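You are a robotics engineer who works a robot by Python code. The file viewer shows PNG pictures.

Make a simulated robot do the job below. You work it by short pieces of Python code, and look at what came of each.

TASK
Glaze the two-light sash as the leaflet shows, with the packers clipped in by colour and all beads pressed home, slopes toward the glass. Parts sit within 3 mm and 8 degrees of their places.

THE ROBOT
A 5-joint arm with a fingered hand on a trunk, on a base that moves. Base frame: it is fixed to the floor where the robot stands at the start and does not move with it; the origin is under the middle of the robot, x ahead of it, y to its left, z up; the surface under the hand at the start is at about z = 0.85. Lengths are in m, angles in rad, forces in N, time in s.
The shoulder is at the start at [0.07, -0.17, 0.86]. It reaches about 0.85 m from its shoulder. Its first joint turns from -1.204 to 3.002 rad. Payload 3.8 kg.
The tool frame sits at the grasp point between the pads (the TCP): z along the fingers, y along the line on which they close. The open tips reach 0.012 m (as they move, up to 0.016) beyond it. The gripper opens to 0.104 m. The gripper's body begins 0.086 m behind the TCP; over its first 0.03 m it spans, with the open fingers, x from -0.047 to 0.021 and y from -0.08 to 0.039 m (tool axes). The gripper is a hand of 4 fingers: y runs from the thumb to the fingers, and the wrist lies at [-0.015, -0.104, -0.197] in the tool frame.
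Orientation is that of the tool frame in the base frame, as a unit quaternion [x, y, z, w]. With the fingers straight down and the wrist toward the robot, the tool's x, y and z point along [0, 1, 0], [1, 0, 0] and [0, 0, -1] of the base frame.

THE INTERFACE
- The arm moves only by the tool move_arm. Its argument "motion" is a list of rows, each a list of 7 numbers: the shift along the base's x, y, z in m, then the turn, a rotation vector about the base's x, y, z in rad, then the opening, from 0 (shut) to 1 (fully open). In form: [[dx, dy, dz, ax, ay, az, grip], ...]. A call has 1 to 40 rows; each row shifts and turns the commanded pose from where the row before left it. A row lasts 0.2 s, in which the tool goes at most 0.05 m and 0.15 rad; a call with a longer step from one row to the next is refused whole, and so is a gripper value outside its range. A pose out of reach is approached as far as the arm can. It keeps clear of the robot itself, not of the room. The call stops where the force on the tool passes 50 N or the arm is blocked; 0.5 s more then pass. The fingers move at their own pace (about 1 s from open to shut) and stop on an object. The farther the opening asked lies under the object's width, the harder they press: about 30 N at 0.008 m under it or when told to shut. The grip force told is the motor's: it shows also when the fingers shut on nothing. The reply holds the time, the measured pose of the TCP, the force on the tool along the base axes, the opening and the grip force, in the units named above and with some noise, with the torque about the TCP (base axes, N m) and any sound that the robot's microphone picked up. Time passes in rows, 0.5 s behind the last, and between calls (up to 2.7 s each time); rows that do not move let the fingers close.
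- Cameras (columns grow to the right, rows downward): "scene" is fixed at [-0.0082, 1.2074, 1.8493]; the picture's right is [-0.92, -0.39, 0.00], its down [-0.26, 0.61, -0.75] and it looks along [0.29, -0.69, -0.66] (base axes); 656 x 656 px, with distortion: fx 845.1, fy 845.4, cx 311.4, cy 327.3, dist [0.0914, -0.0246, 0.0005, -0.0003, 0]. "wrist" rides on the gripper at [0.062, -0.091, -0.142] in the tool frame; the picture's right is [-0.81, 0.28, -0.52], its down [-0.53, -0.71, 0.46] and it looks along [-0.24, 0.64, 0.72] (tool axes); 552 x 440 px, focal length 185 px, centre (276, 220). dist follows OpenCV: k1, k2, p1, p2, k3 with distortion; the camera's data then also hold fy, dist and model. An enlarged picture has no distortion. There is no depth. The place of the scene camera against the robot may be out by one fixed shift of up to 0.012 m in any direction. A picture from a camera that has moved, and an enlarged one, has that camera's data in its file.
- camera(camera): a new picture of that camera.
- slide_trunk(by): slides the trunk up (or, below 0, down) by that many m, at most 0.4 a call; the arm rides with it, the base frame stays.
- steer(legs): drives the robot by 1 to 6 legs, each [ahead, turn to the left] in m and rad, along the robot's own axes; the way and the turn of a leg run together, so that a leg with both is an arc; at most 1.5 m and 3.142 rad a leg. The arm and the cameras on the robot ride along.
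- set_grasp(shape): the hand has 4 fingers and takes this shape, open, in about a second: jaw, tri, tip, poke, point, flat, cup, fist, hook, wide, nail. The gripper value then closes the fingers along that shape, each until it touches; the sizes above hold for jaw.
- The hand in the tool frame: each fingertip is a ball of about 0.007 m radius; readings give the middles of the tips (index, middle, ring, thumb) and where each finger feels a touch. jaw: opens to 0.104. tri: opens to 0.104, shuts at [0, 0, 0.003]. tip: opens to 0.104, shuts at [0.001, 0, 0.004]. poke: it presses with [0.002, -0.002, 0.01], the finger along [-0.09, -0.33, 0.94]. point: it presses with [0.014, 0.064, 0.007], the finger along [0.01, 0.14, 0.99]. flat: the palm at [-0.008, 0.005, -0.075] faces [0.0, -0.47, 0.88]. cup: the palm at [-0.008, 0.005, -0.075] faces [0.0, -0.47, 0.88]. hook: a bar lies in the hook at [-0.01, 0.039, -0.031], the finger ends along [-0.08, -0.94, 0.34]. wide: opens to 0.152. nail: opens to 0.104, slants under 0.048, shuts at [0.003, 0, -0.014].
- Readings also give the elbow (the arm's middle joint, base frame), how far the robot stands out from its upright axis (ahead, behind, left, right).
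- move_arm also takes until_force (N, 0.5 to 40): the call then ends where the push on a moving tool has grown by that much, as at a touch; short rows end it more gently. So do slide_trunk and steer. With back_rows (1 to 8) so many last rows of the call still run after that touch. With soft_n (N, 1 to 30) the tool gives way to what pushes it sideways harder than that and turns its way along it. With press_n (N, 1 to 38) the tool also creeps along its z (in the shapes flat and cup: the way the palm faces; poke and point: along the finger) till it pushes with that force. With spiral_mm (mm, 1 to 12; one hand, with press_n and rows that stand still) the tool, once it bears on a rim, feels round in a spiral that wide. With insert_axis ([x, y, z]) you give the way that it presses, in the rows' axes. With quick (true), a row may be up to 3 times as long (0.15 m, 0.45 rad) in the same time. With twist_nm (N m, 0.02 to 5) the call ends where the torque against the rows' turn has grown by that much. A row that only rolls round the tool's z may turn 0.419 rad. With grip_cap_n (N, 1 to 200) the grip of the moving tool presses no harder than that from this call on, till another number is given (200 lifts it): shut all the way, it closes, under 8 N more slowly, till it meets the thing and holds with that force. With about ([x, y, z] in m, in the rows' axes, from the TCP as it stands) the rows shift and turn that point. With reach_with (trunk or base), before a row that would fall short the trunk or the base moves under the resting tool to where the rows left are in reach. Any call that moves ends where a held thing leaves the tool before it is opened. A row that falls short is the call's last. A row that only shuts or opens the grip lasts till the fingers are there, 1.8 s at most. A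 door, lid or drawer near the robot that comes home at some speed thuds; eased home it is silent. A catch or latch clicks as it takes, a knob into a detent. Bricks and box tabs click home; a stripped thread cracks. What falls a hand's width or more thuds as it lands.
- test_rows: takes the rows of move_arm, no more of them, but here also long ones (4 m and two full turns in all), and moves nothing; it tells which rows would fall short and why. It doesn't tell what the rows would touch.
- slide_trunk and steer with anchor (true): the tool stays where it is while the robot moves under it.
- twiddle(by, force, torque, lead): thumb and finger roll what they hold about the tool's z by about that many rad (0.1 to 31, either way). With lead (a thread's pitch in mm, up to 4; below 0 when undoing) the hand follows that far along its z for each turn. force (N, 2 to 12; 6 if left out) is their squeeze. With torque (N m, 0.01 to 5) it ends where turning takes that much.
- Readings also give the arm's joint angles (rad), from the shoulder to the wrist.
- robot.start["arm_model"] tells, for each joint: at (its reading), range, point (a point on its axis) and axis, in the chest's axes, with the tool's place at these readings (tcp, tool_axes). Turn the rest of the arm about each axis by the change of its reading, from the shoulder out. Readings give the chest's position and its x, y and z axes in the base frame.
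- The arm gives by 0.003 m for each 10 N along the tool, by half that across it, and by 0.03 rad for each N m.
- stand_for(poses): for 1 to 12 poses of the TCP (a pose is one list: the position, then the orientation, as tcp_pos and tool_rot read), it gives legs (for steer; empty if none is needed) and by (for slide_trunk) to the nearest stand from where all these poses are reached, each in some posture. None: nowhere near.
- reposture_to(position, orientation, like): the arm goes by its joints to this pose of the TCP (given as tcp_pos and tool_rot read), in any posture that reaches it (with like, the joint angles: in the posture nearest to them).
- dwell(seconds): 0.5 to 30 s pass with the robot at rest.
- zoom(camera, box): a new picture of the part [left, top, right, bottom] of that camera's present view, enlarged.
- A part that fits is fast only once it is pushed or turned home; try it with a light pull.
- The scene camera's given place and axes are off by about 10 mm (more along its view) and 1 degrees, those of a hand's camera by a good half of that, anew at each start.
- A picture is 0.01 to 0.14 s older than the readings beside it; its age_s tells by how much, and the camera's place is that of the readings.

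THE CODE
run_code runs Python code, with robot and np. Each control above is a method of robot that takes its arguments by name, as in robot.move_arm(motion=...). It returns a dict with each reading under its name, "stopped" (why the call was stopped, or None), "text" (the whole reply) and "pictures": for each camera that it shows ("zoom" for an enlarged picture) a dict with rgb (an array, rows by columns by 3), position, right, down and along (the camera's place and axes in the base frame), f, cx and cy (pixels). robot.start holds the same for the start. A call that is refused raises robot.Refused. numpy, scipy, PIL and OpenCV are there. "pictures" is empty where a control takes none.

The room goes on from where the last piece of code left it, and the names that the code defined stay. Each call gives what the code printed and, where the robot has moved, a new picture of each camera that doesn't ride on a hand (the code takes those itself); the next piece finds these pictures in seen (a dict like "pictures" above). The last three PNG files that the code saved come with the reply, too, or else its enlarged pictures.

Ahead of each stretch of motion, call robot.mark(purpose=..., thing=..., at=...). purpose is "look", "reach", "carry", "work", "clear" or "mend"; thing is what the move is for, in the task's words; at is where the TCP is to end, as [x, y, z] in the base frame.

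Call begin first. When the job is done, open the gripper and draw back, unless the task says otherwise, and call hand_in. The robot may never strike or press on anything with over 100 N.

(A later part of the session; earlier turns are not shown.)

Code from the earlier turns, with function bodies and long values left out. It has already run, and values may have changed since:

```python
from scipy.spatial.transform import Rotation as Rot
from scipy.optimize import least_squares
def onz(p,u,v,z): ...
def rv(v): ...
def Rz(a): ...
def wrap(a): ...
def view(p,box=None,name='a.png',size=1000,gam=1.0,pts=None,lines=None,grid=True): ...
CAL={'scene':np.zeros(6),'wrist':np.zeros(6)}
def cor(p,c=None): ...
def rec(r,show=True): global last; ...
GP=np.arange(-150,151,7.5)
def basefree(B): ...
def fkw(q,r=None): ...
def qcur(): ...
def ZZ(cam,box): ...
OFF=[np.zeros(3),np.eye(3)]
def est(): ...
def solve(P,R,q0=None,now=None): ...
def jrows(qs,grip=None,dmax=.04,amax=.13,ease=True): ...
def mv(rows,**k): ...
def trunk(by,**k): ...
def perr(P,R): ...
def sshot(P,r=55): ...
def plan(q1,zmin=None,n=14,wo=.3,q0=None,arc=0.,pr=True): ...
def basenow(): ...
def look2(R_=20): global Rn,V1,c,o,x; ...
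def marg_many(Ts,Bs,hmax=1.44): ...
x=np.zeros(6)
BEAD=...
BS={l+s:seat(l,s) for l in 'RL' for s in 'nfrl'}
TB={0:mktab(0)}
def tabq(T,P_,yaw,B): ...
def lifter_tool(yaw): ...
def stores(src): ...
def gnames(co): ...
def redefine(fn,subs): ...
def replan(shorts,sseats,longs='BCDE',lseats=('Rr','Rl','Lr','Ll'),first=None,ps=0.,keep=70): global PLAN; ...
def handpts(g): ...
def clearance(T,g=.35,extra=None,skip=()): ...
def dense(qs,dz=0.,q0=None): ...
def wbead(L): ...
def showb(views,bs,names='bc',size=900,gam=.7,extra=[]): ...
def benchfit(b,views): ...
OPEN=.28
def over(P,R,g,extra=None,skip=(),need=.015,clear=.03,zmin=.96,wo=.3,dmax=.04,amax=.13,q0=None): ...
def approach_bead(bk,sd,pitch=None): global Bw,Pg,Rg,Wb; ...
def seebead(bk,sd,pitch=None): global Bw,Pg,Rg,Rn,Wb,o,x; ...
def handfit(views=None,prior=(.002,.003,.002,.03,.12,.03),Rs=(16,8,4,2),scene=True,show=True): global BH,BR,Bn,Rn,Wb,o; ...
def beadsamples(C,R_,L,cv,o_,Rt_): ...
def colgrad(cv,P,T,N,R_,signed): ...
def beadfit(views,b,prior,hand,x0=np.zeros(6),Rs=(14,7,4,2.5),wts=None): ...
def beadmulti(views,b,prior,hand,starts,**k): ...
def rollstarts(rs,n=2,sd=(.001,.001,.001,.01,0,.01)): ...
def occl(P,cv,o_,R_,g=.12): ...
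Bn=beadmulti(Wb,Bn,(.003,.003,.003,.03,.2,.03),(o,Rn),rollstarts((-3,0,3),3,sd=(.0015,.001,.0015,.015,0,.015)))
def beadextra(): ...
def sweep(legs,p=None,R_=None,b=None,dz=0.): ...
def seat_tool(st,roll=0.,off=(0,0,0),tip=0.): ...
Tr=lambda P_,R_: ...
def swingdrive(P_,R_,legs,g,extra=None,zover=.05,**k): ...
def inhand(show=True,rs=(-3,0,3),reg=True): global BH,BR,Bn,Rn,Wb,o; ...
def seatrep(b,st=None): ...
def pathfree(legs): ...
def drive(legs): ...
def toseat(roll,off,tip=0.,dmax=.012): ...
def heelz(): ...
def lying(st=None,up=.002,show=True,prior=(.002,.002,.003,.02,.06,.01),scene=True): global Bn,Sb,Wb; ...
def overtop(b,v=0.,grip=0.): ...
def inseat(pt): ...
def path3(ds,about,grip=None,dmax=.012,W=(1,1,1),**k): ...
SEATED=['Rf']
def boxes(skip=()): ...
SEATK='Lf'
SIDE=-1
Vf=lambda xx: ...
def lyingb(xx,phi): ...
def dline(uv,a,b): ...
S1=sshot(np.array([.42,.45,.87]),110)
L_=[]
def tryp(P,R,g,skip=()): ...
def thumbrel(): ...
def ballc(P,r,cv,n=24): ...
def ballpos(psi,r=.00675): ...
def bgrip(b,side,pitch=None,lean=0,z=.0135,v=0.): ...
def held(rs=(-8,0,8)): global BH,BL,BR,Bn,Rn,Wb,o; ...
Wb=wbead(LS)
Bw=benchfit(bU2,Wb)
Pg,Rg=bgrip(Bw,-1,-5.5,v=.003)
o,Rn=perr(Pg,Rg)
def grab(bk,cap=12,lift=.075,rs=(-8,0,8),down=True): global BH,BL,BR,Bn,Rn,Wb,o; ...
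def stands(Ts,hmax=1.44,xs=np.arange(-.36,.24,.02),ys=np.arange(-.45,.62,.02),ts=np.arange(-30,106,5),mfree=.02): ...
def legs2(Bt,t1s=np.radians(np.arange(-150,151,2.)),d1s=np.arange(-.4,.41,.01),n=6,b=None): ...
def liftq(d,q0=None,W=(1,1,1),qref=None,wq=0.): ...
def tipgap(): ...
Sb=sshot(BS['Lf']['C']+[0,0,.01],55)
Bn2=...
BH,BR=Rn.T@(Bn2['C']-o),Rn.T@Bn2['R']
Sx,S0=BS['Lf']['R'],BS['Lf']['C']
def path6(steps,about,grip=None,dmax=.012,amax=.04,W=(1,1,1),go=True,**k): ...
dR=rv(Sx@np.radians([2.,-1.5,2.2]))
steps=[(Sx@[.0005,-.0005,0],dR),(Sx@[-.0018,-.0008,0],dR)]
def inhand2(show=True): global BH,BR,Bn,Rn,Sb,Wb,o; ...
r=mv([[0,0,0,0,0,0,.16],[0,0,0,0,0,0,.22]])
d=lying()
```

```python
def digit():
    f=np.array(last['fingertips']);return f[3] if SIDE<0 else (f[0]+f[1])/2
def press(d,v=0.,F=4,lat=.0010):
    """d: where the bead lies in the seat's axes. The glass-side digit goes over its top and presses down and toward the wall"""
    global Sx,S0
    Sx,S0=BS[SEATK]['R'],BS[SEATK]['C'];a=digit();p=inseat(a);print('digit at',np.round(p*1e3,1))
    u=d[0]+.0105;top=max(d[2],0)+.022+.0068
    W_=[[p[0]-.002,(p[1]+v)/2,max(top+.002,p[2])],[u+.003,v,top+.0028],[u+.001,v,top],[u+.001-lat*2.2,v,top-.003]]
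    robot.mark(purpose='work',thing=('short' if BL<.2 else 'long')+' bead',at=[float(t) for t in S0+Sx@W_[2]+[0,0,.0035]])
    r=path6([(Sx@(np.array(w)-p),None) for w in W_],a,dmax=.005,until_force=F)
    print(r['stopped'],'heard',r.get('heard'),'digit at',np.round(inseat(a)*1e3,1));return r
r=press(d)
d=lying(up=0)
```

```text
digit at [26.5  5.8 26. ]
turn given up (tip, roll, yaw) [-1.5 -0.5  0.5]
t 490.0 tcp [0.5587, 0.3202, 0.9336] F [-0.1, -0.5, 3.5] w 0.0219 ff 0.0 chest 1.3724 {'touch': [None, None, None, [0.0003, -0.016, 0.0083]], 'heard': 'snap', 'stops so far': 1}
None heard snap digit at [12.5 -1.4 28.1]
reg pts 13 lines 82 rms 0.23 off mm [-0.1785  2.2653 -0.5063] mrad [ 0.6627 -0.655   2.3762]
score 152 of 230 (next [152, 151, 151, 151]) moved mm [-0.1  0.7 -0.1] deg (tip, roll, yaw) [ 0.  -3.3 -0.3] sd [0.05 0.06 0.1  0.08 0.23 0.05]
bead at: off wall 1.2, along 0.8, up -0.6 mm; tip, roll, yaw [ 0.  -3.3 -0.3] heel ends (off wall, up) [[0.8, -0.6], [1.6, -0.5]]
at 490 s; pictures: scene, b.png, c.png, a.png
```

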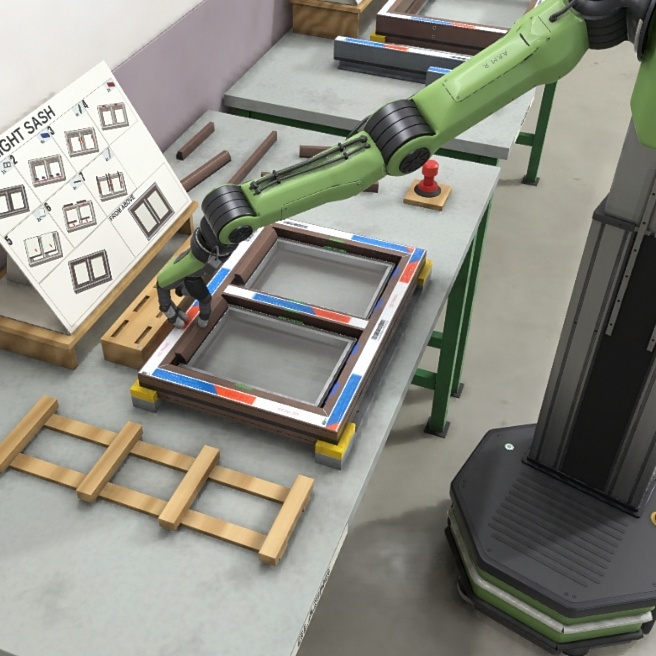

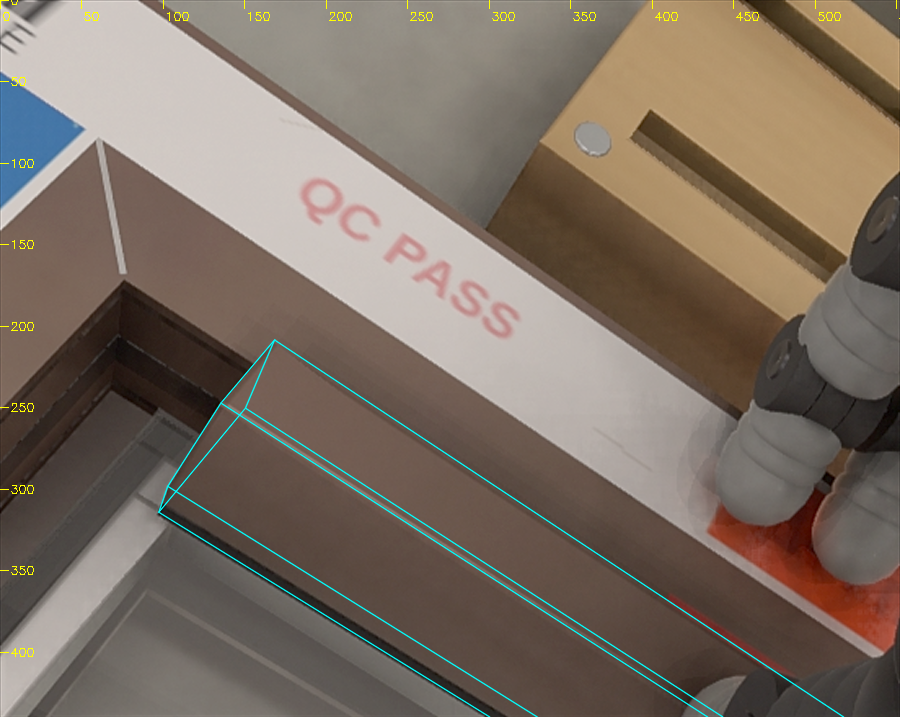

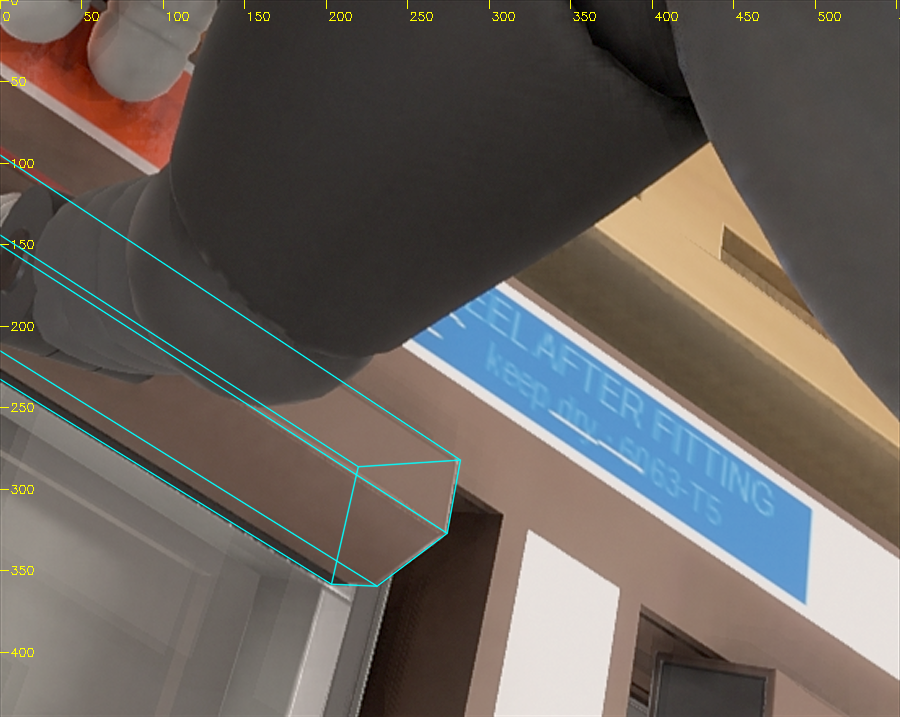

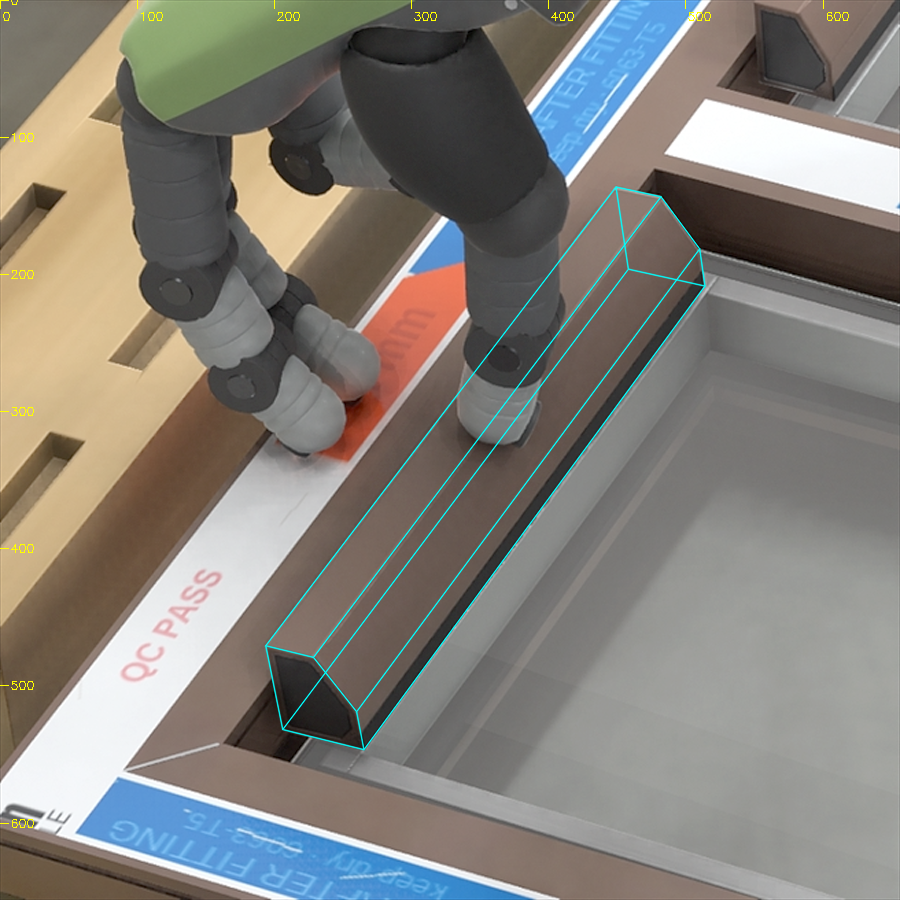

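```python
SEATED.append('Lf')
import time;t0=time.time()
GB=np.array([[x_,y_,np.radians(t_)] for x_ in np.arange(-.45,.26,.025) for y_ in np.arange(-.75,.8,.025) for t_ in np.arange(-20,116,7.5)]);GB=GB[basefree(np.c_[GB[:,:2],np.degrees(GB[:,2])])>.02];print(len(GB))
```

```text
21869
    co=[(lx-QX[0])/.02,(ly-QY[0])/.02,(ps+180)/5]
    return map_coordinates(T[0],co,order=1,cval=-1),map_coordinates(T[1],co,order=1,cval=0)+P_[2],ps

at 490 s; pictures: none, as the robot has not moved
```

```python
from scipy.ndimage import minimum_filter
RB={p:minimum_filter(TB[p][0],size=3,mode='nearest') for p in TB}
def feas(b,side,pitches,hmax,B=None,z=.0135):
    B=GB if B is None else B;M=np.full(len(B),9.);H=[]
    for p in pitches:
        P_,R_=bgrip(b,side,p,z=z);a=np.degrees(np.arctan2(b['R'][1,0],b['R'][0,0]))+(0 if side>0 else 180)
        m,h,ps=tabq((RB[p],TB[p][1]),P_,a,B);M=np.minimum(M,np.minimum(m,(hmax-h)*4));H.append(h)
    H=np.array(H);M=np.minimum(M,np.where(H.max(0)-H.min(0)>.02*(max(pitches)-min(pitches))+1e-6,-1,9));return M,H.mean(0)
F={}
for k,sd in [('H',1),('A',1),('B',-1),('C',1),('D',1),('D',-1),('E',1),('E',-1)]:
    F[k,sd]=feas(BEAD[k],sd,(6,) if sd>0 else (0,),1.45)
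for k,sd in [('Rn',1),('Ln',1),('Rr',1),('Lr',1),('Rl',-1),('Ll',-1),('Rl',1),('Ll',1),('Rr',-1),('Lr',-1)]:
    F[k,sd]=feas(BS[k],sd,(6,10) if sd>0 else (-3,0),1.47)
def clusters(M,H,thr=.08,n=8,B=None):
    B=GB if B is None else B;M=M.copy();out=[]
    for _ in range(n):
        i=M.argmax()
        if M[i]<thr: break
        out.append('(%.2f,%.2f,%d) m%.2f h%.2f'%(B[i,0],B[i,1],np.degrees(B[i,2]),M[i],H[i]));M[np.hypot(*(B[:,:2]-B[i,:2]).T)+.3*np.abs(B[:,2]-B[i,2])<.22]=-1
    return out
for k,(M,H) in F.items(): print(k,(M>.08).sum(),clusters(M,H))
```

```text
('H', 1) 917 ['(-0.05,-0.25,55) m0.36 h1.17', '(-0.12,-0.40,92) m0.32 h1.29', '(-0.05,-0.07,40) m0.31 h1.18', '(-0.15,-0.22,77) m0.27 h1.28', '(0.05,0.10,17) m0.26 h1.17', '(-0.15,-0.05,62) m0.21 h1.25', '(0.20,0.13,2) m0.17 h1.19', '(-0.12,0.10,47) m0.15 h1.20']
('A', 1) 0 []
('B', -1) 0 []
('C', 1) 368 ['(0.13,0.18,40) m0.34 h1.36', '(0.23,0.25,2) m0.30 h1.19', '(0.03,0.05,55) m0.25 h1.36', '(0.18,0.08,17) m0.21 h1.26']
('D', 1) 298 ['(0.23,0.23,2) m0.35 h1.36', '(0.00,0.20,17) m0.34 h1.35', '(-0.07,0.08,32) m0.30 h1.38', '(-0.15,-0.05,47) m0.27 h1.38', '(0.20,0.38,-12) m0.23 h1.33', '(-0.15,-0.25,62) m0.21 h1.38', '(0.15,0.05,32) m0.16 h1.41']
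('D', -1) 153 ['(-0.05,-0.25,40) m0.22 h1.16', '(-0.12,-0.37,62) m0.18 h1.19', '(0.03,-0.12,25) m0.17 h1.18', '(-0.12,-0.50,85) m0.17 h1.25', '(0.08,0.03,10) m0.10 h1.17', '(-0.07,-0.27,92) m0.09 h1.36']
('E', 1) 126 ['(-0.12,-0.65,77) m0.26 h1.22', '(-0.12,-0.50,62) m0.21 h1.22', '(-0.10,-0.35,47) m0.16 h1.21', '(-0.02,-0.20,25) m0.14 h1.16']
('E', -1) 207 ['(0.20,-0.02,10) m0.27 h1.37', '(-0.15,-0.10,32) m0.25 h1.38', '(-0.07,0.03,17) m0.25 h1.37', '(-0.20,-0.25,47) m0.22 h1.39', '(0.05,0.10,2) m0.20 h1.38', '(-0.17,-0.45,62) m0.18 h1.40', '(0.08,-0.10,25) m0.15 h1.41', '(0.20,0.10,-12) m0.14 h1.34']
('Rn', 1) 847 ['(-0.10,0.58,-12) m0.36 h1.23', '(-0.17,0.68,17) m0.34 h1.38', '(-0.30,0.60,32) m0.30 h1.38', '(-0.17,0.48,10) m0.28 h1.34', '(-0.32,-0.05,62) m0.28 h1.37', '(-0.35,-0.20,77) m0.25 h1.38', '(-0.32,-0.35,92) m0.24 h1.38', '(-0.40,0.48,47) m0.22 h1.40']
('Ln', 1) 482 ['(-0.15,0.78,-5) m0.33 h1.25', '(-0.27,0.78,25) m0.29 h1.38', '(-0.37,0.08,70) m0.27 h1.37', '(-0.32,-0.12,92) m0.25 h1.38', '(-0.40,0.70,47) m0.23 h1.40', '(-0.17,0.63,10) m0.23 h1.30', '(-0.22,0.08,85) m0.20 h1.40', '(-0.20,-0.22,107) m0.18 h1.40']
('Rr', 1) 1284 ['(-0.10,-0.25,62) m0.38 h1.23', '(-0.12,-0.40,77) m0.35 h1.21', '(-0.17,-0.45,107) m0.34 h1.38', '(-0.12,-0.10,47) m0.34 h1.23', '(-0.25,-0.30,92) m0.32 h1.35', '(-0.10,0.05,32) m0.29 h1.24', '(-0.27,-0.15,70) m0.29 h1.28', '(-0.07,0.20,17) m0.24 h1.22']
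('Lr', 1) 1465 ['(-0.12,-0.02,62) m0.37 h1.23', '(-0.10,-0.17,77) m0.36 h1.22', '(-0.12,0.13,47) m0.34 h1.24', '(-0.22,-0.15,100) m0.34 h1.36', '(-0.15,-0.30,115) m0.33 h1.37', '(-0.27,0.00,85) m0.30 h1.34', '(-0.12,0.28,32) m0.30 h1.23', '(-0.27,0.15,62) m0.27 h1.28']
('Rl', -1) 1323 ['(-0.15,0.00,55) m0.27 h1.23', '(-0.15,0.15,40) m0.26 h1.23', '(-0.17,-0.15,70) m0.25 h1.22', '(-0.15,0.33,25) m0.22 h1.22', '(-0.22,-0.12,107) m0.20 h1.42', '(0.03,-0.15,77) m0.20 h1.28', '(-0.10,-0.30,85) m0.18 h1.23', '(-0.30,-0.05,85) m0.16 h1.30']
('Ll', -1) 1425 ['(-0.17,0.30,47) m0.27 h1.23', '(-0.20,0.15,62) m0.26 h1.21', '(-0.15,0.45,32) m0.24 h1.23', '(-0.02,0.10,70) m0.22 h1.26', '(-0.20,0.00,115) m0.20 h1.40', '(-0.07,0.58,17) m0.19 h1.24', '(-0.25,0.20,100) m0.19 h1.42', '(-0.05,-0.07,85) m0.18 h1.25']
('Rl', 1) 17 ['(-0.12,0.70,17) m0.18 h1.40', '(-0.25,0.50,40) m0.11 h1.42']
('Ll', 1) 1 ['(-0.25,0.73,40) m0.08 h1.43']
('Rr', -1) 1 ['(0.20,0.45,-5) m0.11 h1.42']
('Lr', -1) 0 []
at 490 s; pictures: none, as the robot has not moved
```

```python
def feas1(b,side,p,hmax,B=None,rob=True):
    B=GB if B is None else B;P_,R_=bgrip(b,side,p);a=np.degrees(np.arctan2(b['R'][1,0],b['R'][0,0]))+(0 if side>0 else 180)
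    m,h,ps=tabq((RB[p] if rob else TB[p][0],TB[p][1]),P_,a,B);return np.minimum(m,(hmax-h)*4),h
for k,sd in [('A',1),('B',-1),('H',1),('C',1),('D',1),('E',1)]:
    for p in (10,12,18):
        M,H=feas1(BEAD[k],sd,p,1.45,rob=k not in 'AB');print(k,p,(M>.08).sum(),clusters(M,H,n=6))
for k in ('Rn','Ln'):
    M,H=feas(BS[k],1,(10,12),1.47);print(k,(M>.08).sum(),clusters(M,H))
```

```text
A 10 138 ['(0.10,0.03,55) m0.28 h1.25', '(0.08,-0.12,70) m0.25 h1.31', '(0.20,0.08,10) m0.25 h1.09', '(0.15,0.18,32) m0.17 h1.11', '(0.15,-0.07,32) m0.09 h1.22']
A 12 167 ['(0.10,0.00,55) m0.35 h1.27', '(0.15,0.13,32) m0.30 h1.17', '(0.20,0.03,10) m0.20 h1.09']
A 18 221 ['(0.15,0.05,32) m0.44 h1.20', '(0.10,-0.10,47) m0.36 h1.24']
B 10 402 ['(0.08,0.20,55) m0.35 h1.33', '(-0.02,-0.20,55) m0.33 h1.32', '(0.13,0.35,40) m0.31 h1.24', '(0.23,0.38,2) m0.29 h1.12', '(0.13,-0.05,40) m0.29 h1.37', '(0.05,0.05,70) m0.25 h1.37']
B 12 473 ['(0.13,0.30,40) m0.41 h1.29', '(0.10,-0.10,47) m0.39 h1.35', '(-0.05,-0.22,55) m0.34 h1.24', '(0.05,0.18,55) m0.33 h1.31', '(0.23,0.35,2) m0.32 h1.12', '(0.15,0.10,32) m0.25 h1.34']
B 18 611 ['(0.08,-0.12,55) m0.61 h1.30', '(0.15,0.08,32) m0.59 h1.30', '(0.15,0.30,25) m0.45 h1.23', '(-0.05,-0.25,70) m0.45 h1.30', '(0.03,0.20,47) m0.34 h1.25', '(0.23,0.38,2) m0.29 h1.09']
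H 10 951 ['(-0.10,-0.35,92) m0.38 h1.35', '(-0.07,-0.27,62) m0.38 h1.20', '(-0.07,-0.12,47) m0.33 h1.18', '(0.08,-0.07,32) m0.30 h1.19', '(-0.10,-0.15,85) m0.29 h1.38', '(0.00,0.10,25) m0.26 h1.18']
H 12 962 ['(-0.12,-0.37,92) m0.40 h1.31', '(-0.07,-0.27,62) m0.40 h1.20', '(-0.05,-0.12,47) m0.35 h1.21', '(0.03,0.05,25) m0.30 h1.18', '(-0.10,-0.17,85) m0.29 h1.38', '(-0.12,0.00,62) m0.24 h1.27']
H 18 957 ['(-0.10,-0.35,85) m0.46 h1.32', '(-0.07,-0.25,62) m0.42 h1.22', '(-0.05,-0.10,47) m0.37 h1.22', '(-0.02,0.08,32) m0.31 h1.19', '(0.13,0.05,17) m0.25 h1.18', '(-0.07,0.00,70) m0.24 h1.34']
C 10 423 ['(0.13,0.18,32) m0.41 h1.34', '(0.23,0.25,2) m0.37 h1.19', '(0.03,0.05,47) m0.30 h1.35', '(0.20,0.05,10) m0.28 h1.21', '(0.13,-0.07,32) m0.14 h1.30', '(-0.05,-0.07,62) m0.10 h1.33']
C 12 430 ['(0.15,0.20,25) m0.43 h1.32', '(0.23,0.13,2) m0.39 h1.19', '(0.03,0.13,40) m0.33 h1.28', '(0.15,-0.02,25) m0.24 h1.26', '(-0.05,0.00,55) m0.21 h1.30']
C 18 371 ['(0.15,0.13,10) m0.45 h1.18', '(0.00,0.08,32) m0.35 h1.21', '(0.15,0.28,25) m0.31 h1.29', '(-0.10,0.00,55) m0.24 h1.24', '(0.10,-0.05,17) m0.10 h1.14']
D 10 382 ['(0.20,0.28,2) m0.42 h1.34', '(0.00,0.28,17) m0.40 h1.35', '(-0.07,0.13,32) m0.34 h1.37', '(-0.15,0.00,47) m0.29 h1.37', '(0.15,0.13,25) m0.27 h1.38', '(0.20,0.43,-12) m0.25 h1.31']
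D 12 427 ['(0.15,0.33,2) m0.44 h1.33', '(0.03,0.25,17) m0.43 h1.34', '(-0.07,0.13,32) m0.36 h1.34', '(-0.12,-0.02,47) m0.32 h1.37', '(-0.15,-0.20,62) m0.23 h1.37', '(0.15,0.10,32) m0.23 h1.39']
D 18 580 ['(0.18,0.38,2) m0.56 h1.30', '(0.05,0.30,17) m0.51 h1.32', '(-0.05,0.18,32) m0.42 h1.34', '(-0.12,0.05,47) m0.36 h1.36', '(-0.15,-0.12,62) m0.29 h1.38', '(0.13,0.10,40) m0.22 h1.40']
E 10 115 ['(-0.12,-0.67,85) m0.29 h1.25', '(-0.12,-0.50,62) m0.25 h1.20', '(-0.10,-0.35,47) m0.19 h1.19', '(-0.05,-0.20,32) m0.13 h1.17']
E 12 110 ['(-0.12,-0.65,85) m0.30 h1.26', '(-0.12,-0.47,62) m0.25 h1.21', '(-0.07,-0.27,40) m0.19 h1.18', '(0.08,-0.10,10) m0.10 h1.14']
E 18 79 ['(-0.12,-0.62,85) m0.32 h1.26', '(-0.12,-0.47,70) m0.28 h1.24', '(-0.10,-0.32,55) m0.19 h1.21', '(-0.02,-0.20,32) m0.18 h1.16', '(0.10,-0.10,10) m0.11 h1.14']
Rn 986 ['(-0.10,0.58,-12) m0.42 h1.22', '(-0.20,0.68,17) m0.41 h1.36', '(-0.35,-0.10,70) m0.37 h1.37', '(-0.32,0.60,32) m0.37 h1.36', '(-0.20,0.48,10) m0.35 h1.32', '(-0.32,-0.32,92) m0.34 h1.37', '(-0.42,0.48,47) m0.29 h1.38', '(-0.25,-0.45,107) m0.24 h1.38']
Ln 613 ['(-0.15,0.78,-5) m0.40 h1.25', '(-0.25,0.75,17) m0.37 h1.36', '(-0.37,0.03,77) m0.37 h1.36', '(-0.35,0.18,62) m0.34 h1.35', '(-0.37,0.75,40) m0.31 h1.39', '(-0.30,-0.17,100) m0.30 h1.37', '(-0.17,-0.27,115) m0.25 h1.39', '(-0.22,0.03,92) m0.23 h1.40']
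at 490 s; pictures: none, as the robot has not moved
```

```python
import itertools
def best_of(*fs):
    M=np.array([f[0] for f in fs]);i=M.argmax(0);return M.max(0),np.array([f[1] for f in fs])[i,np.arange(M.shape[1])]
F={}
for k,sd,ps,rob in [('H',1,(6,10,12),True),('A',1,(10,12),False),('B',-1,(6,10,12),True),('C',1,(6,10,12),True),('D',1,(6,10,12),True),('E',1,(6,10,12),True),('D',-1,(0,6,10),True),('E',-1,(0,6,10),True)]:
    F[k,sd]=best_of(*[feas1(BEAD[k],sd,p,1.42,rob=rob) for p in ps])
for k in ('Rn','Ln','Rr','Lr'): F[k,1]=feas(BS[k],1,(6,10,12),1.46)
for k in ('Rl','Ll'): F[k,-1]=feas(BS[k],-1,(-3,0),1.46)
def tdt(A,B):
    d=B[None,:,:2]-A[:,None,:2];r=np.hypot(d[...,0],d[...,1]);a=np.arctan2(d[...,1],d[...,0]);ta,tb=A[:,None,2],B[None,:,2];C=[]
    for s in (0,np.pi):
        e1,e2=wrap(a+s-ta),wrap(tb-a-s);C.append(r+.3*(np.abs(e1)+np.abs(e2))+.15*np.abs(e1-e2))
    C=np.minimum(*C)+.1;return np.where(r<.001,.3*np.abs(ta-tb)+.1*(np.abs(ta-tb)>.001),C)
rng=np.random.default_rng(0);SAM={}
for k,(M,H) in F.items():
    i=np.where(M>.1)[0];i=i if len(i)<400 else rng.choice(i,400,replace=False);SAM[k]=(GB[i],1.5*np.clip(.25-M[i],0,None),M[i],H[i])
CC={}
def dp(seq,b0):
    cost=tdt(np.array([b0]),SAM[seq[0]][0])[0]+SAM[seq[0]][1];back=[]
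    for a,b in zip(seq[:-1],seq[1:]):
        if (a,b) not in CC: CC[a,b]=tdt(SAM[a][0],SAM[b][0])
        T=cost[:,None]+CC[a,b];back.append(T.argmin(0));cost=T.min(0)+SAM[b][1]
    i=cost.argmin();c_=cost[i];I=[i]
    for bk in back[::-1]: I.append(bk[I[-1]])
    return c_,[(k,np.round([*SAM[k][0][i,:2],np.degrees(SAM[k][0][i,2]),SAM[k][2][i],SAM[k][3][i]],2).tolist()) for k,i in zip(seq,I[::-1])]
res=[]
for sb in (('H','A'),('A','H')):
  for ss in (('Rn','Ln'),('Ln','Rn')):
    for plus,minus in ((('C','D'),('B','E')),(('C','E'),('B','D'))):
      for rp in itertools.permutations(('Rr','Lr')):
        for rm in itertools.permutations(('Rl','Ll')):
          jobs=[((b,1),(s,1)) for b,s in zip(plus,rp)]+[((b,-1),(s,-1)) for b,s in zip(minus,rm)]
          for pj in itertools.permutations(jobs):
            seq=[(sb[0],1),(ss[0],1),(sb[1],1),(ss[1],1)]+[t for j in pj for t in j];res.append(dp(seq,basenow()))
res.sort(key=lambda t:t[0])
for c_,L in res[:3]:
    print(round(c_,2))
    for l in L: print('  ',l)
```

```text
5.64
   (('H', 1), [-0.15, -0.27, 77.5, 0.36, 1.26])
   (('Ln', 1), [-0.2, 0.03, 92.5, 0.1, 1.4])
   (('A', 1), [0.15, 0.15, 25.0, 0.27, 1.1])
   (('Rn', 1), [-0.27, -0.05, 70.0, 0.22, 1.37])
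   (('D', 1), [-0.1, 0.08, 32.5, 0.27, 1.35])
   (('Rr', 1), [-0.1, 0.08, 32.5, 0.25, 1.26])
   (('E', -1), [-0.1, 0.08, 25.0, 0.3, 1.35])
   (('Rl', -1), [0.0, 0.15, 40.0, 0.1, 1.28])
   (('C', 1), [0.0, 0.15, 40.0, 0.22, 1.23])
   (('Lr', 1), [-0.05, 0.1, 47.5, 0.21, 1.23])
   (('B', -1), [0.05, 0.23, 55.0, 0.14, 1.28])
   (('Ll', -1), [0.0, 0.13, 70.0, 0.19, 1.28])
5.64
   (('H', 1), [-0.15, -0.27, 77.5, 0.36, 1.26])
   (('Ln', 1), [-0.2, 0.03, 92.5, 0.1, 1.4])
   (('A', 1), [0.15, 0.15, 25.0, 0.27, 1.1])
   (('Rn', 1), [-0.27, -0.05, 70.0, 0.22, 1.37])
   (('D', 1), [-0.1, 0.08, 32.5, 0.27, 1.35])
   (('Rr', 1), [-0.1, 0.08, 32.5, 0.25, 1.26])
   (('E', -1), [-0.1, 0.08, 25.0, 0.3, 1.35])
   (('Rl', -1), [-0.05, 0.1, 47.5, 0.19, 1.29])
   (('B', -1), [0.1, 0.25, 47.5, 0.22, 1.32])
   (('Ll', -1), [0.0, 0.1, 70.0, 0.19, 1.25])
   (('C', 1), [-0.05, -0.02, 62.5, 0.16, 1.33])
   (('Lr', 1), [-0.05, -0.02, 62.5, 0.26, 1.24])
5.7
   (('H', 1), [-0.15, -0.27, 77.5, 0.36, 1.26])
   (('Ln', 1), [-0.2, 0.03, 92.5, 0.1, 1.4])
   (('A', 1), [0.15, 0.15, 25.0, 0.27, 1.1])
   (('Rn', 1), [-0.27, -0.05, 70.0, 0.22, 1.37])
   (('D', 1), [-0.1, 0.08, 32.5, 0.27, 1.35])
   (('Rr', 1), [-0.1, 0.08, 32.5, 0.25, 1.26])
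   (('B', -1), [0.1, 0.25, 47.5, 0.22, 1.32])
   (('Rl', -1), [-0.05, 0.08, 47.5, 0.22, 1.26])
   (('C', 1), [-0.05, 0.08, 47.5, 0.18, 1.23])
   (('Lr', 1), [-0.05, 0.08, 47.5, 0.11, 1.19])
   (('E', -1), [-0.15, 0.0, 32.5, 0.26, 1.34])
   (('Ll', -1), [-0.15, 0.0, 77.5, 0.21, 1.23])
at 490 s; pictures: none, as the robot has not moved
```

```python
b0=basenow()
for p in (4,6,8,10,12):
    P_,R_=bgrip(BEAD['H'],1,p,z=.015);m,h,q=marg_many([(P_,R_)],[b0,b0+[-.04*np.cos(b0[2]),-.04*np.sin(b0[2]),0],b0+[-.1*np.cos(b0[2]),-.1*np.sin(b0[2]),0]],hmax=1.45);print(p,np.round(m.ravel(),2),np.round(h.ravel(),2),np.round(np.degrees(q[0,0])),clearance([(P_,R_)],OPEN,None,('beadH',)))
print(np.round(np.degrees(qcur())))
for k in ('Rn','Ln'):
    M,H=F[k,1];i=np.where(M>.15)[0];c_=tdt(np.array([b0]),GB[i])[0]
    for j in i[np.argsort(c_)[:8]]: print(k,np.round(GB[j,:2],3),np.round(np.degrees(GB[j,2])),round(M[j],2),round(H[j],2),round(tdt(np.array([b0]),GB[j][None])[0,0],2))
```

```text
4 [0.23 0.24 0.26] [1.35 1.33 1.3 ] [-53.  71.  51.  49.  61.] {'sash': -0.003, 'bench': 0.005, 'seatedRf': 0.056}
6 [0.26 0.27 0.29] [1.35 1.33 1.3 ] [-51.  70.  49.  51.  60.] {'sash': -0.0, 'bench': 0.005, 'seatedRf': 0.057}
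8 [0.29 0.3  0.32] [1.34 1.33 1.3 ] [-50.  69.  47.  53.  59.] {'sash': 0.002, 'bench': 0.004, 'seatedRf': 0.06}
10 [0.31 0.33 0.35] [1.34 1.33 1.3 ] [-48.  68.  45.  56.  58.] {'bench': 0.003, 'sash': 0.004, 'seatedRf': 0.062}
12 [0.34 0.35 0.38] [1.34 1.33 1.3 ] [-46.  66.  43.  58.  57.] {'bench': 0.003, 'sash': 0.007, 'seatedRf': 0.064}
[ 48.  33.  29. -63.  51.]
Rn [-0.275 -0.4  ] 100.0 0.17 1.38 0.86
Rn [-0.3 -0.4] 100.0 0.16 1.38 0.94
Rn [-0.325 -0.4  ] 100.0 0.17 1.39 1.0
Rn [-0.275 -0.225] 85.0 0.16 1.38 1.04
Rn [-0.3  -0.25] 85.0 0.19 1.37 1.05
Rn [-0.35  -0.275] 85.0 0.2 1.37 1.13
Rn [-0.375 -0.275] 85.0 0.17 1.38 1.19
Rn [-0.3   -0.175] 78.0 0.16 1.36 1.25
Ln [-0.25  0.15] 78.0 0.17 1.38 1.01
Ln [-0.25   0.125] 78.0 0.19 1.37 1.02
Ln [-0.275  0.1  ] 78.0 0.17 1.38 1.13
Ln [-0.275  0.175] 70.0 0.2 1.37 1.13
Ln [-0.275  0.15 ] 70.0 0.18 1.36 1.14
Ln [-0.275  0.2  ] 63.0 0.15 1.34 1.18
Ln [-0.3   0.15] 70.0 0.19 1.37 1.22
Ln [-0.3    0.125] 70.0 0.2 1.36 1.24
at 490 s; pictures: none, as the robot has not moved
```

```python
def approach_bead(bk,sd,pitch,z=.0135,g=None):
    global Pg,Rg,GP
    b=BEAD[bk];GP=(bk,sd,pitch,z);Pg,Rg=bgrip(b,sd,pitch,z=z)
    robot.mark(purpose='reach',thing=('short' if b['L']<.2 else 'long')+' bead',at=[float(v) for v in Pg])
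    over(Pg,Rg,g or OPEN)
    o_,R_=est()
    if o_[2]-Pg[2]>.045: trunk(Pg[2]+.03-o_[2])
    seebead()
def seebead():
    global Pg,Rg,Bw,Wb,x,o,Rn
    bk,sd,pitch,z=GP;x=np.zeros(6);OFF[0]=np.zeros(3);OFF[1]=np.eye(3);b=BEAD[bk];Wb=wbead(b['L']);Bw=benchfit(b,Wb);Pg,Rg=bgrip(Bw,sd,pitch,z=z);o,Rn=perr(Pg,Rg);print('in bead axes',np.round(b['R'].T@(o-Pg)*1e3,1))
    showb(Wb,[Bw])
Pg,Rg=bgrip(BEAD['H'],1,11,z=.015);q,dh=solve(Pg,Rg);print(np.round(np.degrees(q)),dh)
for up in (.02,.04,.06):
    qs=plan(q,zmin=.96-up);T=dense(qs,up);print(up,clearance(T,OPEN))
print(np.round([t[0] for t in T][::4],3))
```

```text
[-47.  67.  44.  57.  57.] -0.03167737836644957
plan: turn-off 27.2 deg, max tilt 25.7, zmin 0.900, step max 0.21 mean 0.17, side 0.075
0.02 {'sash': 0.004, 'seatedLf': 0.016, 'seatedRf': 0.019}
plan: turn-off 25.3 deg, max tilt 24.0, zmin 0.900, step max 0.20 mean 0.17, side 0.065
0.04 {'sash': 0.021, 'seatedRf': 0.021, 'seatedLf': 0.026}
plan: turn-off 23.5 deg, max tilt 22.1, zmin 0.900, step max 0.19 mean 0.17, side 0.054
0.06 {'seatedRf': 0.017, 'sash': 0.022, 'seatedLf': 0.03}
[[ 0.558  0.322  0.992]
 [ 0.589  0.29   0.966]
 [ 0.606  0.259  0.959]
 [ 0.606  0.226  0.96 ]
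 [ 0.599  0.188  0.96 ]
 [ 0.588  0.152  0.96 ]
 [ 0.578  0.116  0.96 ]
 [ 0.573  0.079  0.96 ]
 [ 0.569  0.038  0.959]
 [ 0.565 -0.006  0.96 ]
 [ 0.556 -0.055  0.959]]
at 490 s; pictures: none, as the robot has not moved
```

```python
def approach_bead(bk,sd,pitch,z=.0135,g=None,**k):
    global Pg,Rg,GP
    b=BEAD[bk];GP=(bk,sd,pitch,z);Pg,Rg=bgrip(b,sd,pitch,z=z)
    robot.mark(purpose='reach',thing=('short' if b['L']<.2 else 'long')+' bead',at=[float(v) for v in Pg])
    over(Pg,Rg,g or OPEN,**k)
    o_,R_=est()
    if o_[2]-Pg[2]>.045: trunk(Pg[2]+.03-o_[2])
    seebead()
SEATK,SIDE='Rn',1
approach_bead('H',1,11,z=.015,g=.26,zmin=.97,need=.022)
def seated(st,show=True):
    s=BS[st];Sb=sshot(s['C']+[0,0,.01],55 if s['L']<.2 else 85);b=beadmulti([Sb],s,(.001,.001,.001,.01,.03,.01),(np.array([0,0,5.]),np.eye(3)),[np.zeros(6)],Rs=(6,4,2.5));seatrep(b,st)
    if show: showb([Sb],[s],'a')
seated('Lf')
```

```text
up 0.045 {'sash': 0.026, 'seatedRf': 0.031, 'seatedLf': 0.034} max tilt 24
t 491.2 tcp [0.5584, 0.3199, 0.9759] F [0.2, -0.4, 0.5] w 0.0215 ff 0.0 chest 1.4171 {'stops so far': 1}
t 496.3 tcp [0.5506, -0.0824, 0.9449] F [-1.7, 0.0, 0.1] w 0.0249 ff 0.1 chest 1.4167 {'stops so far': 1}
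t 497.5 tcp [0.5503, -0.0814, 0.8993] F [-0.4, -1.0, 0.5] w 0.0249 ff 0.0 chest 1.3722 {'stops so far': 1}
inliers [33, 18] of [33, 18] sd [0.04 0.07 0.11 0.68]
bead seen off by [-0.6  0.8  0.4  0.6]
err mm [ 2.1311 -0.6403 30.9212] deg [-0.0542 -0.0057 -0.1397]
in bead axes [-0.7 -2.1 30.9]
score 115 of 142 (next []) moved mm [0.2 0.  0.3] deg (tip, roll, yaw) [ 0.1  0.7 -0.2] sd [0.38 0.63 0.65 0.12 0.31 0.07]
bead at: off wall -0.0, along 0.1, up 0.4 mm; tip, roll, yaw [ 0.1  0.7 -0.2] heel ends (off wall, up) [[-0.3, 0.3], [0.3, 0.5]]
at 497 s; pictures: scene, b.png, c.png, a.png
```

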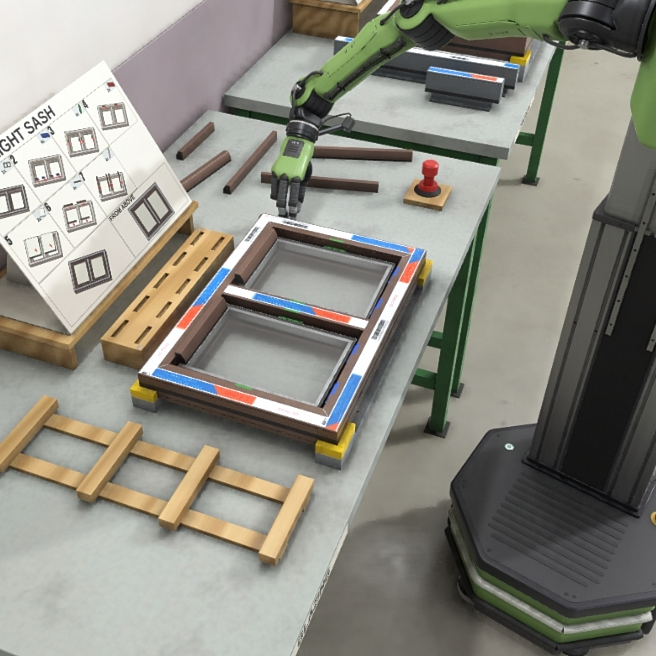

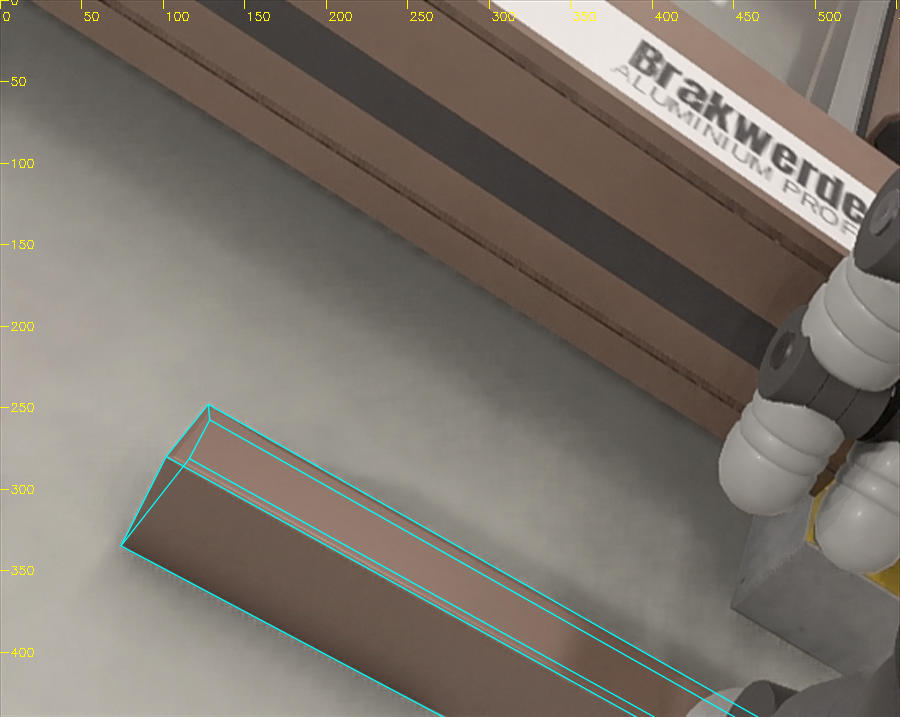

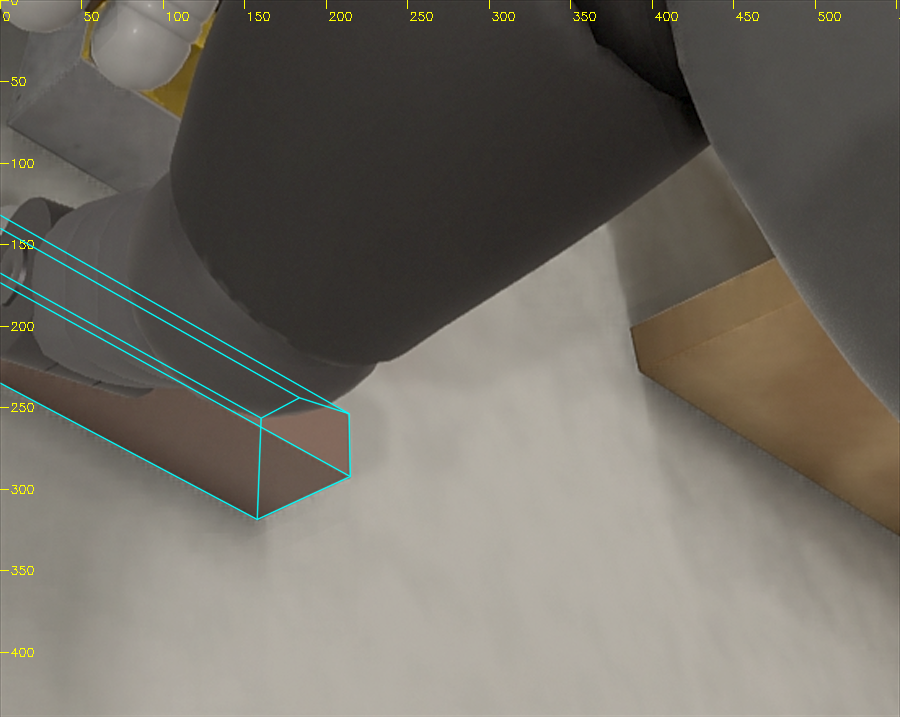

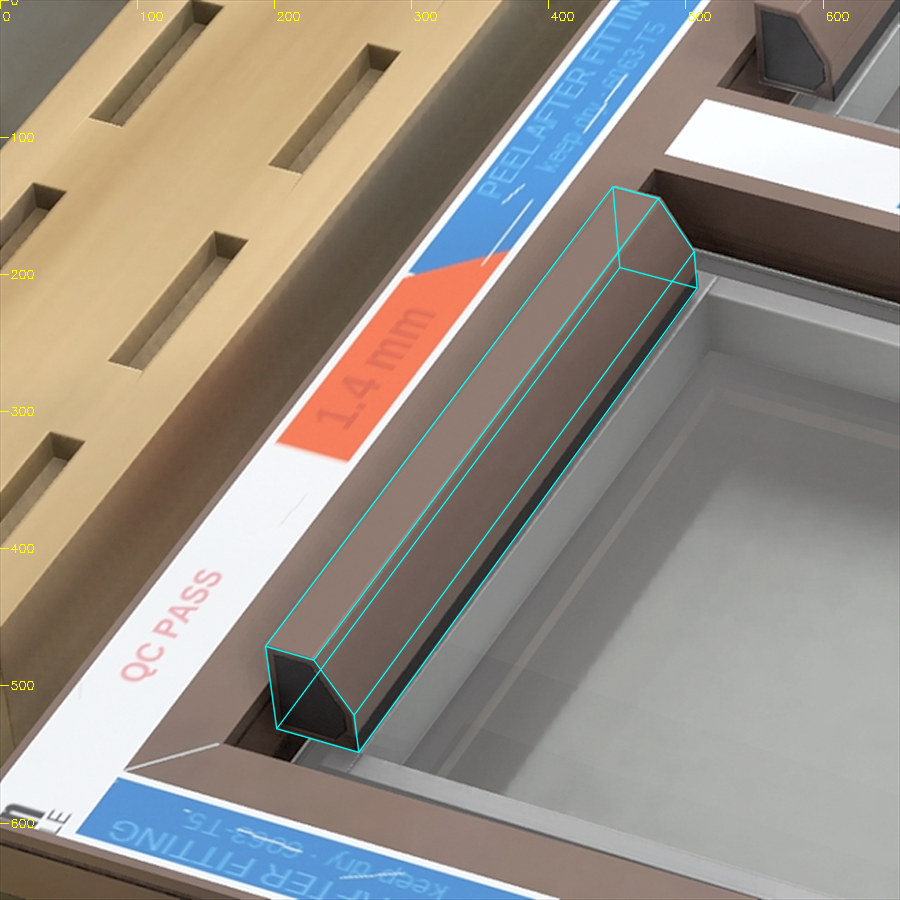

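```python
W0=cor(ZZ('wrist',[220,195,340,291]),CAL['wrist'])
Rs_=Rz(np.radians(.9));cs=np.array([.4223,.2085,0])
g0=onz(Wb[0],np.array([730,607])/900*552,.85);print('bearer corner',g0,Rs_.T@(g0-cs))
g1=onz(Wb[0],np.array([808,543])/900*552,.87);print('top of bearer',g1)
L_=[(g0,g0+[0,0,.02]),(g0+[0,0,.02],g0+[0,0,.04])]+[(g0+[0,0,z],g0+[.06,.001,z]) for z in (.02,.03,.04)]
view(W0,name='a.png',size=1000,gam=.7,lines=L_)
S1=sshot(np.array([.56,.46,.88]),45)
gm=cs+Rs_@((Rs_.T@(g0-cs))*[1,-1,1]);L_=[(gm,gm+[0,0,.04])]+[(gm+[0,0,z],gm+[.06,.001,z]) for z in (0,.02,.03,.04)]
view(S1,name='b.png',size=900,gam=.8,lines=L_)
```

```text
Traceback (most recent call last):
  File "code237", line 3, in <module>
    g0=onz(Wb[0],np.array([730,607])/900*552,.85);print('bearer corner',g0,Rs_.T@(g0-cs))
TypeError: onz() missing 1 required positional argument: 'z'
at 497 s; pictures: 1635_zoom.png
```

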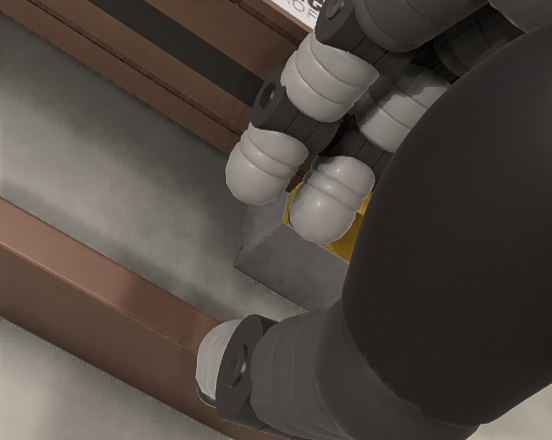

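```python
g0=onz(W0,235,265,.85);print('bearer corner',g0,Rs_.T@(g0-cs))
g1=onz(W0,283,222,.87);print('top of bearer',g1)
S1=sshot(np.array([.56,.46,.88]),45)
gm=cs+Rs_@((Rs_.T@(g0-cs))*[1,-1,1]);L_=[(gm,gm+[0,0,.04])]+[(gm+[0,0,z],gm+[.06,.001,z]) for z in (0,.02,.03,.04)]
view(S1,name='b.png',size=900,gam=.8,lines=L_)
```

```text
bearer corner [ 0.5614 -0.0393  0.85  ] [ 0.1352 -0.25    0.85  ]
top of bearer [ 0.5629 -0.036   0.87  ]
at 497 s; pictures: b.png
```

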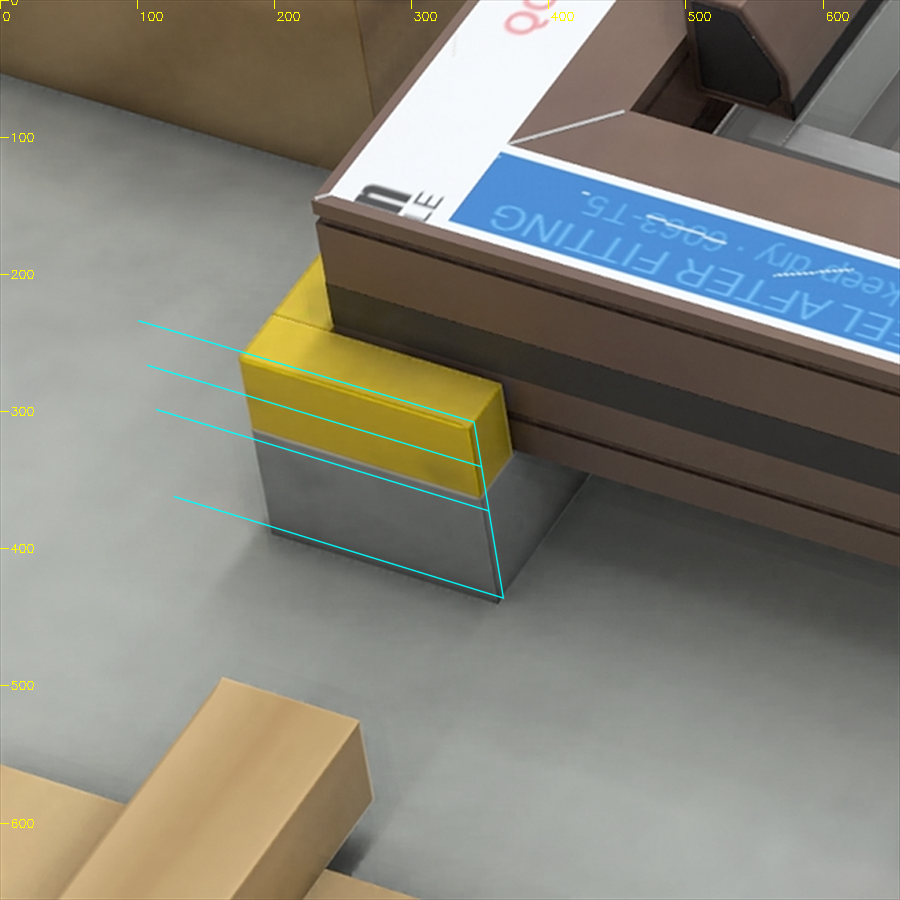

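```python
grab('H',lift=.10)
```

```text
t 498.6 tcp [0.5494, -0.0822, 0.8692] F [-0.2, -1.4, 0.8] w 0.0247 ff 0.0 chest 1.3404 {'touch': [None, [-0.0131, 0.0446, -0.0127], None, None], 'stops so far': 1}
height error mm -1.2 [None, [-0.0131, 0.0446, -0.0127], None, None]
t 500.0 tcp [0.5491, -0.0817, 0.8685] F [1.3, 0.9, 0.0] w 0.0102 ff 11.5 chest 1.3404 {'mean force': [0.09, -0.39, 0.51], 'touch': [[0.0095, 0.0071, 0.0059], [-0.0074, 0.0063, 0.0053], None, [0.0008, -0.0079, 0.0041]], 'stops so far': 1}
[[0.0089, 0.0119, 0.0043], [-0.008, 0.0115, 0.0031], [-0.0249, -0.0075, -0.0603], [0.0007, -0.0135, 0.003]]
BH at the pinch [  2.7 -10.7  16.1]
t 501.7 tcp [0.5491, -0.0818, 0.968] F [-0.1, -0.1, 0.2] w 0.0102 ff 12.0 chest 1.4405 {'touch': [[0.0091, 0.0074, 0.0053], [-0.0084, 0.0078, 0.0048], None, [-0.0004, -0.0084, 0.0042]], 'stops so far': 1}
[[0.0089, 0.0119, 0.0043], [-0.008, 0.0115, 0.0031], [-0.0249, -0.0046, -0.0656], [0.0007, -0.0135, 0.003]]
score 71 of 82 (next [71, 70, 70, 70]) moved mm [ 0.6 -1.3  0.7] deg (tip, roll, yaw) [-0.8  1.6  0.6] sd [0.27 0.1  0.31 0.27 0.34 0.25]
BH [  1.1 -10.3  15.2] BR [-0.9 12.5  0.9] tips in bead frame [[19.4, 7.2, 15.6], [18.6, -9.7, 16.3], [-5.8, -0.6, 11.2]]
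at 502 s; pictures: scene, b.png, c.png
```

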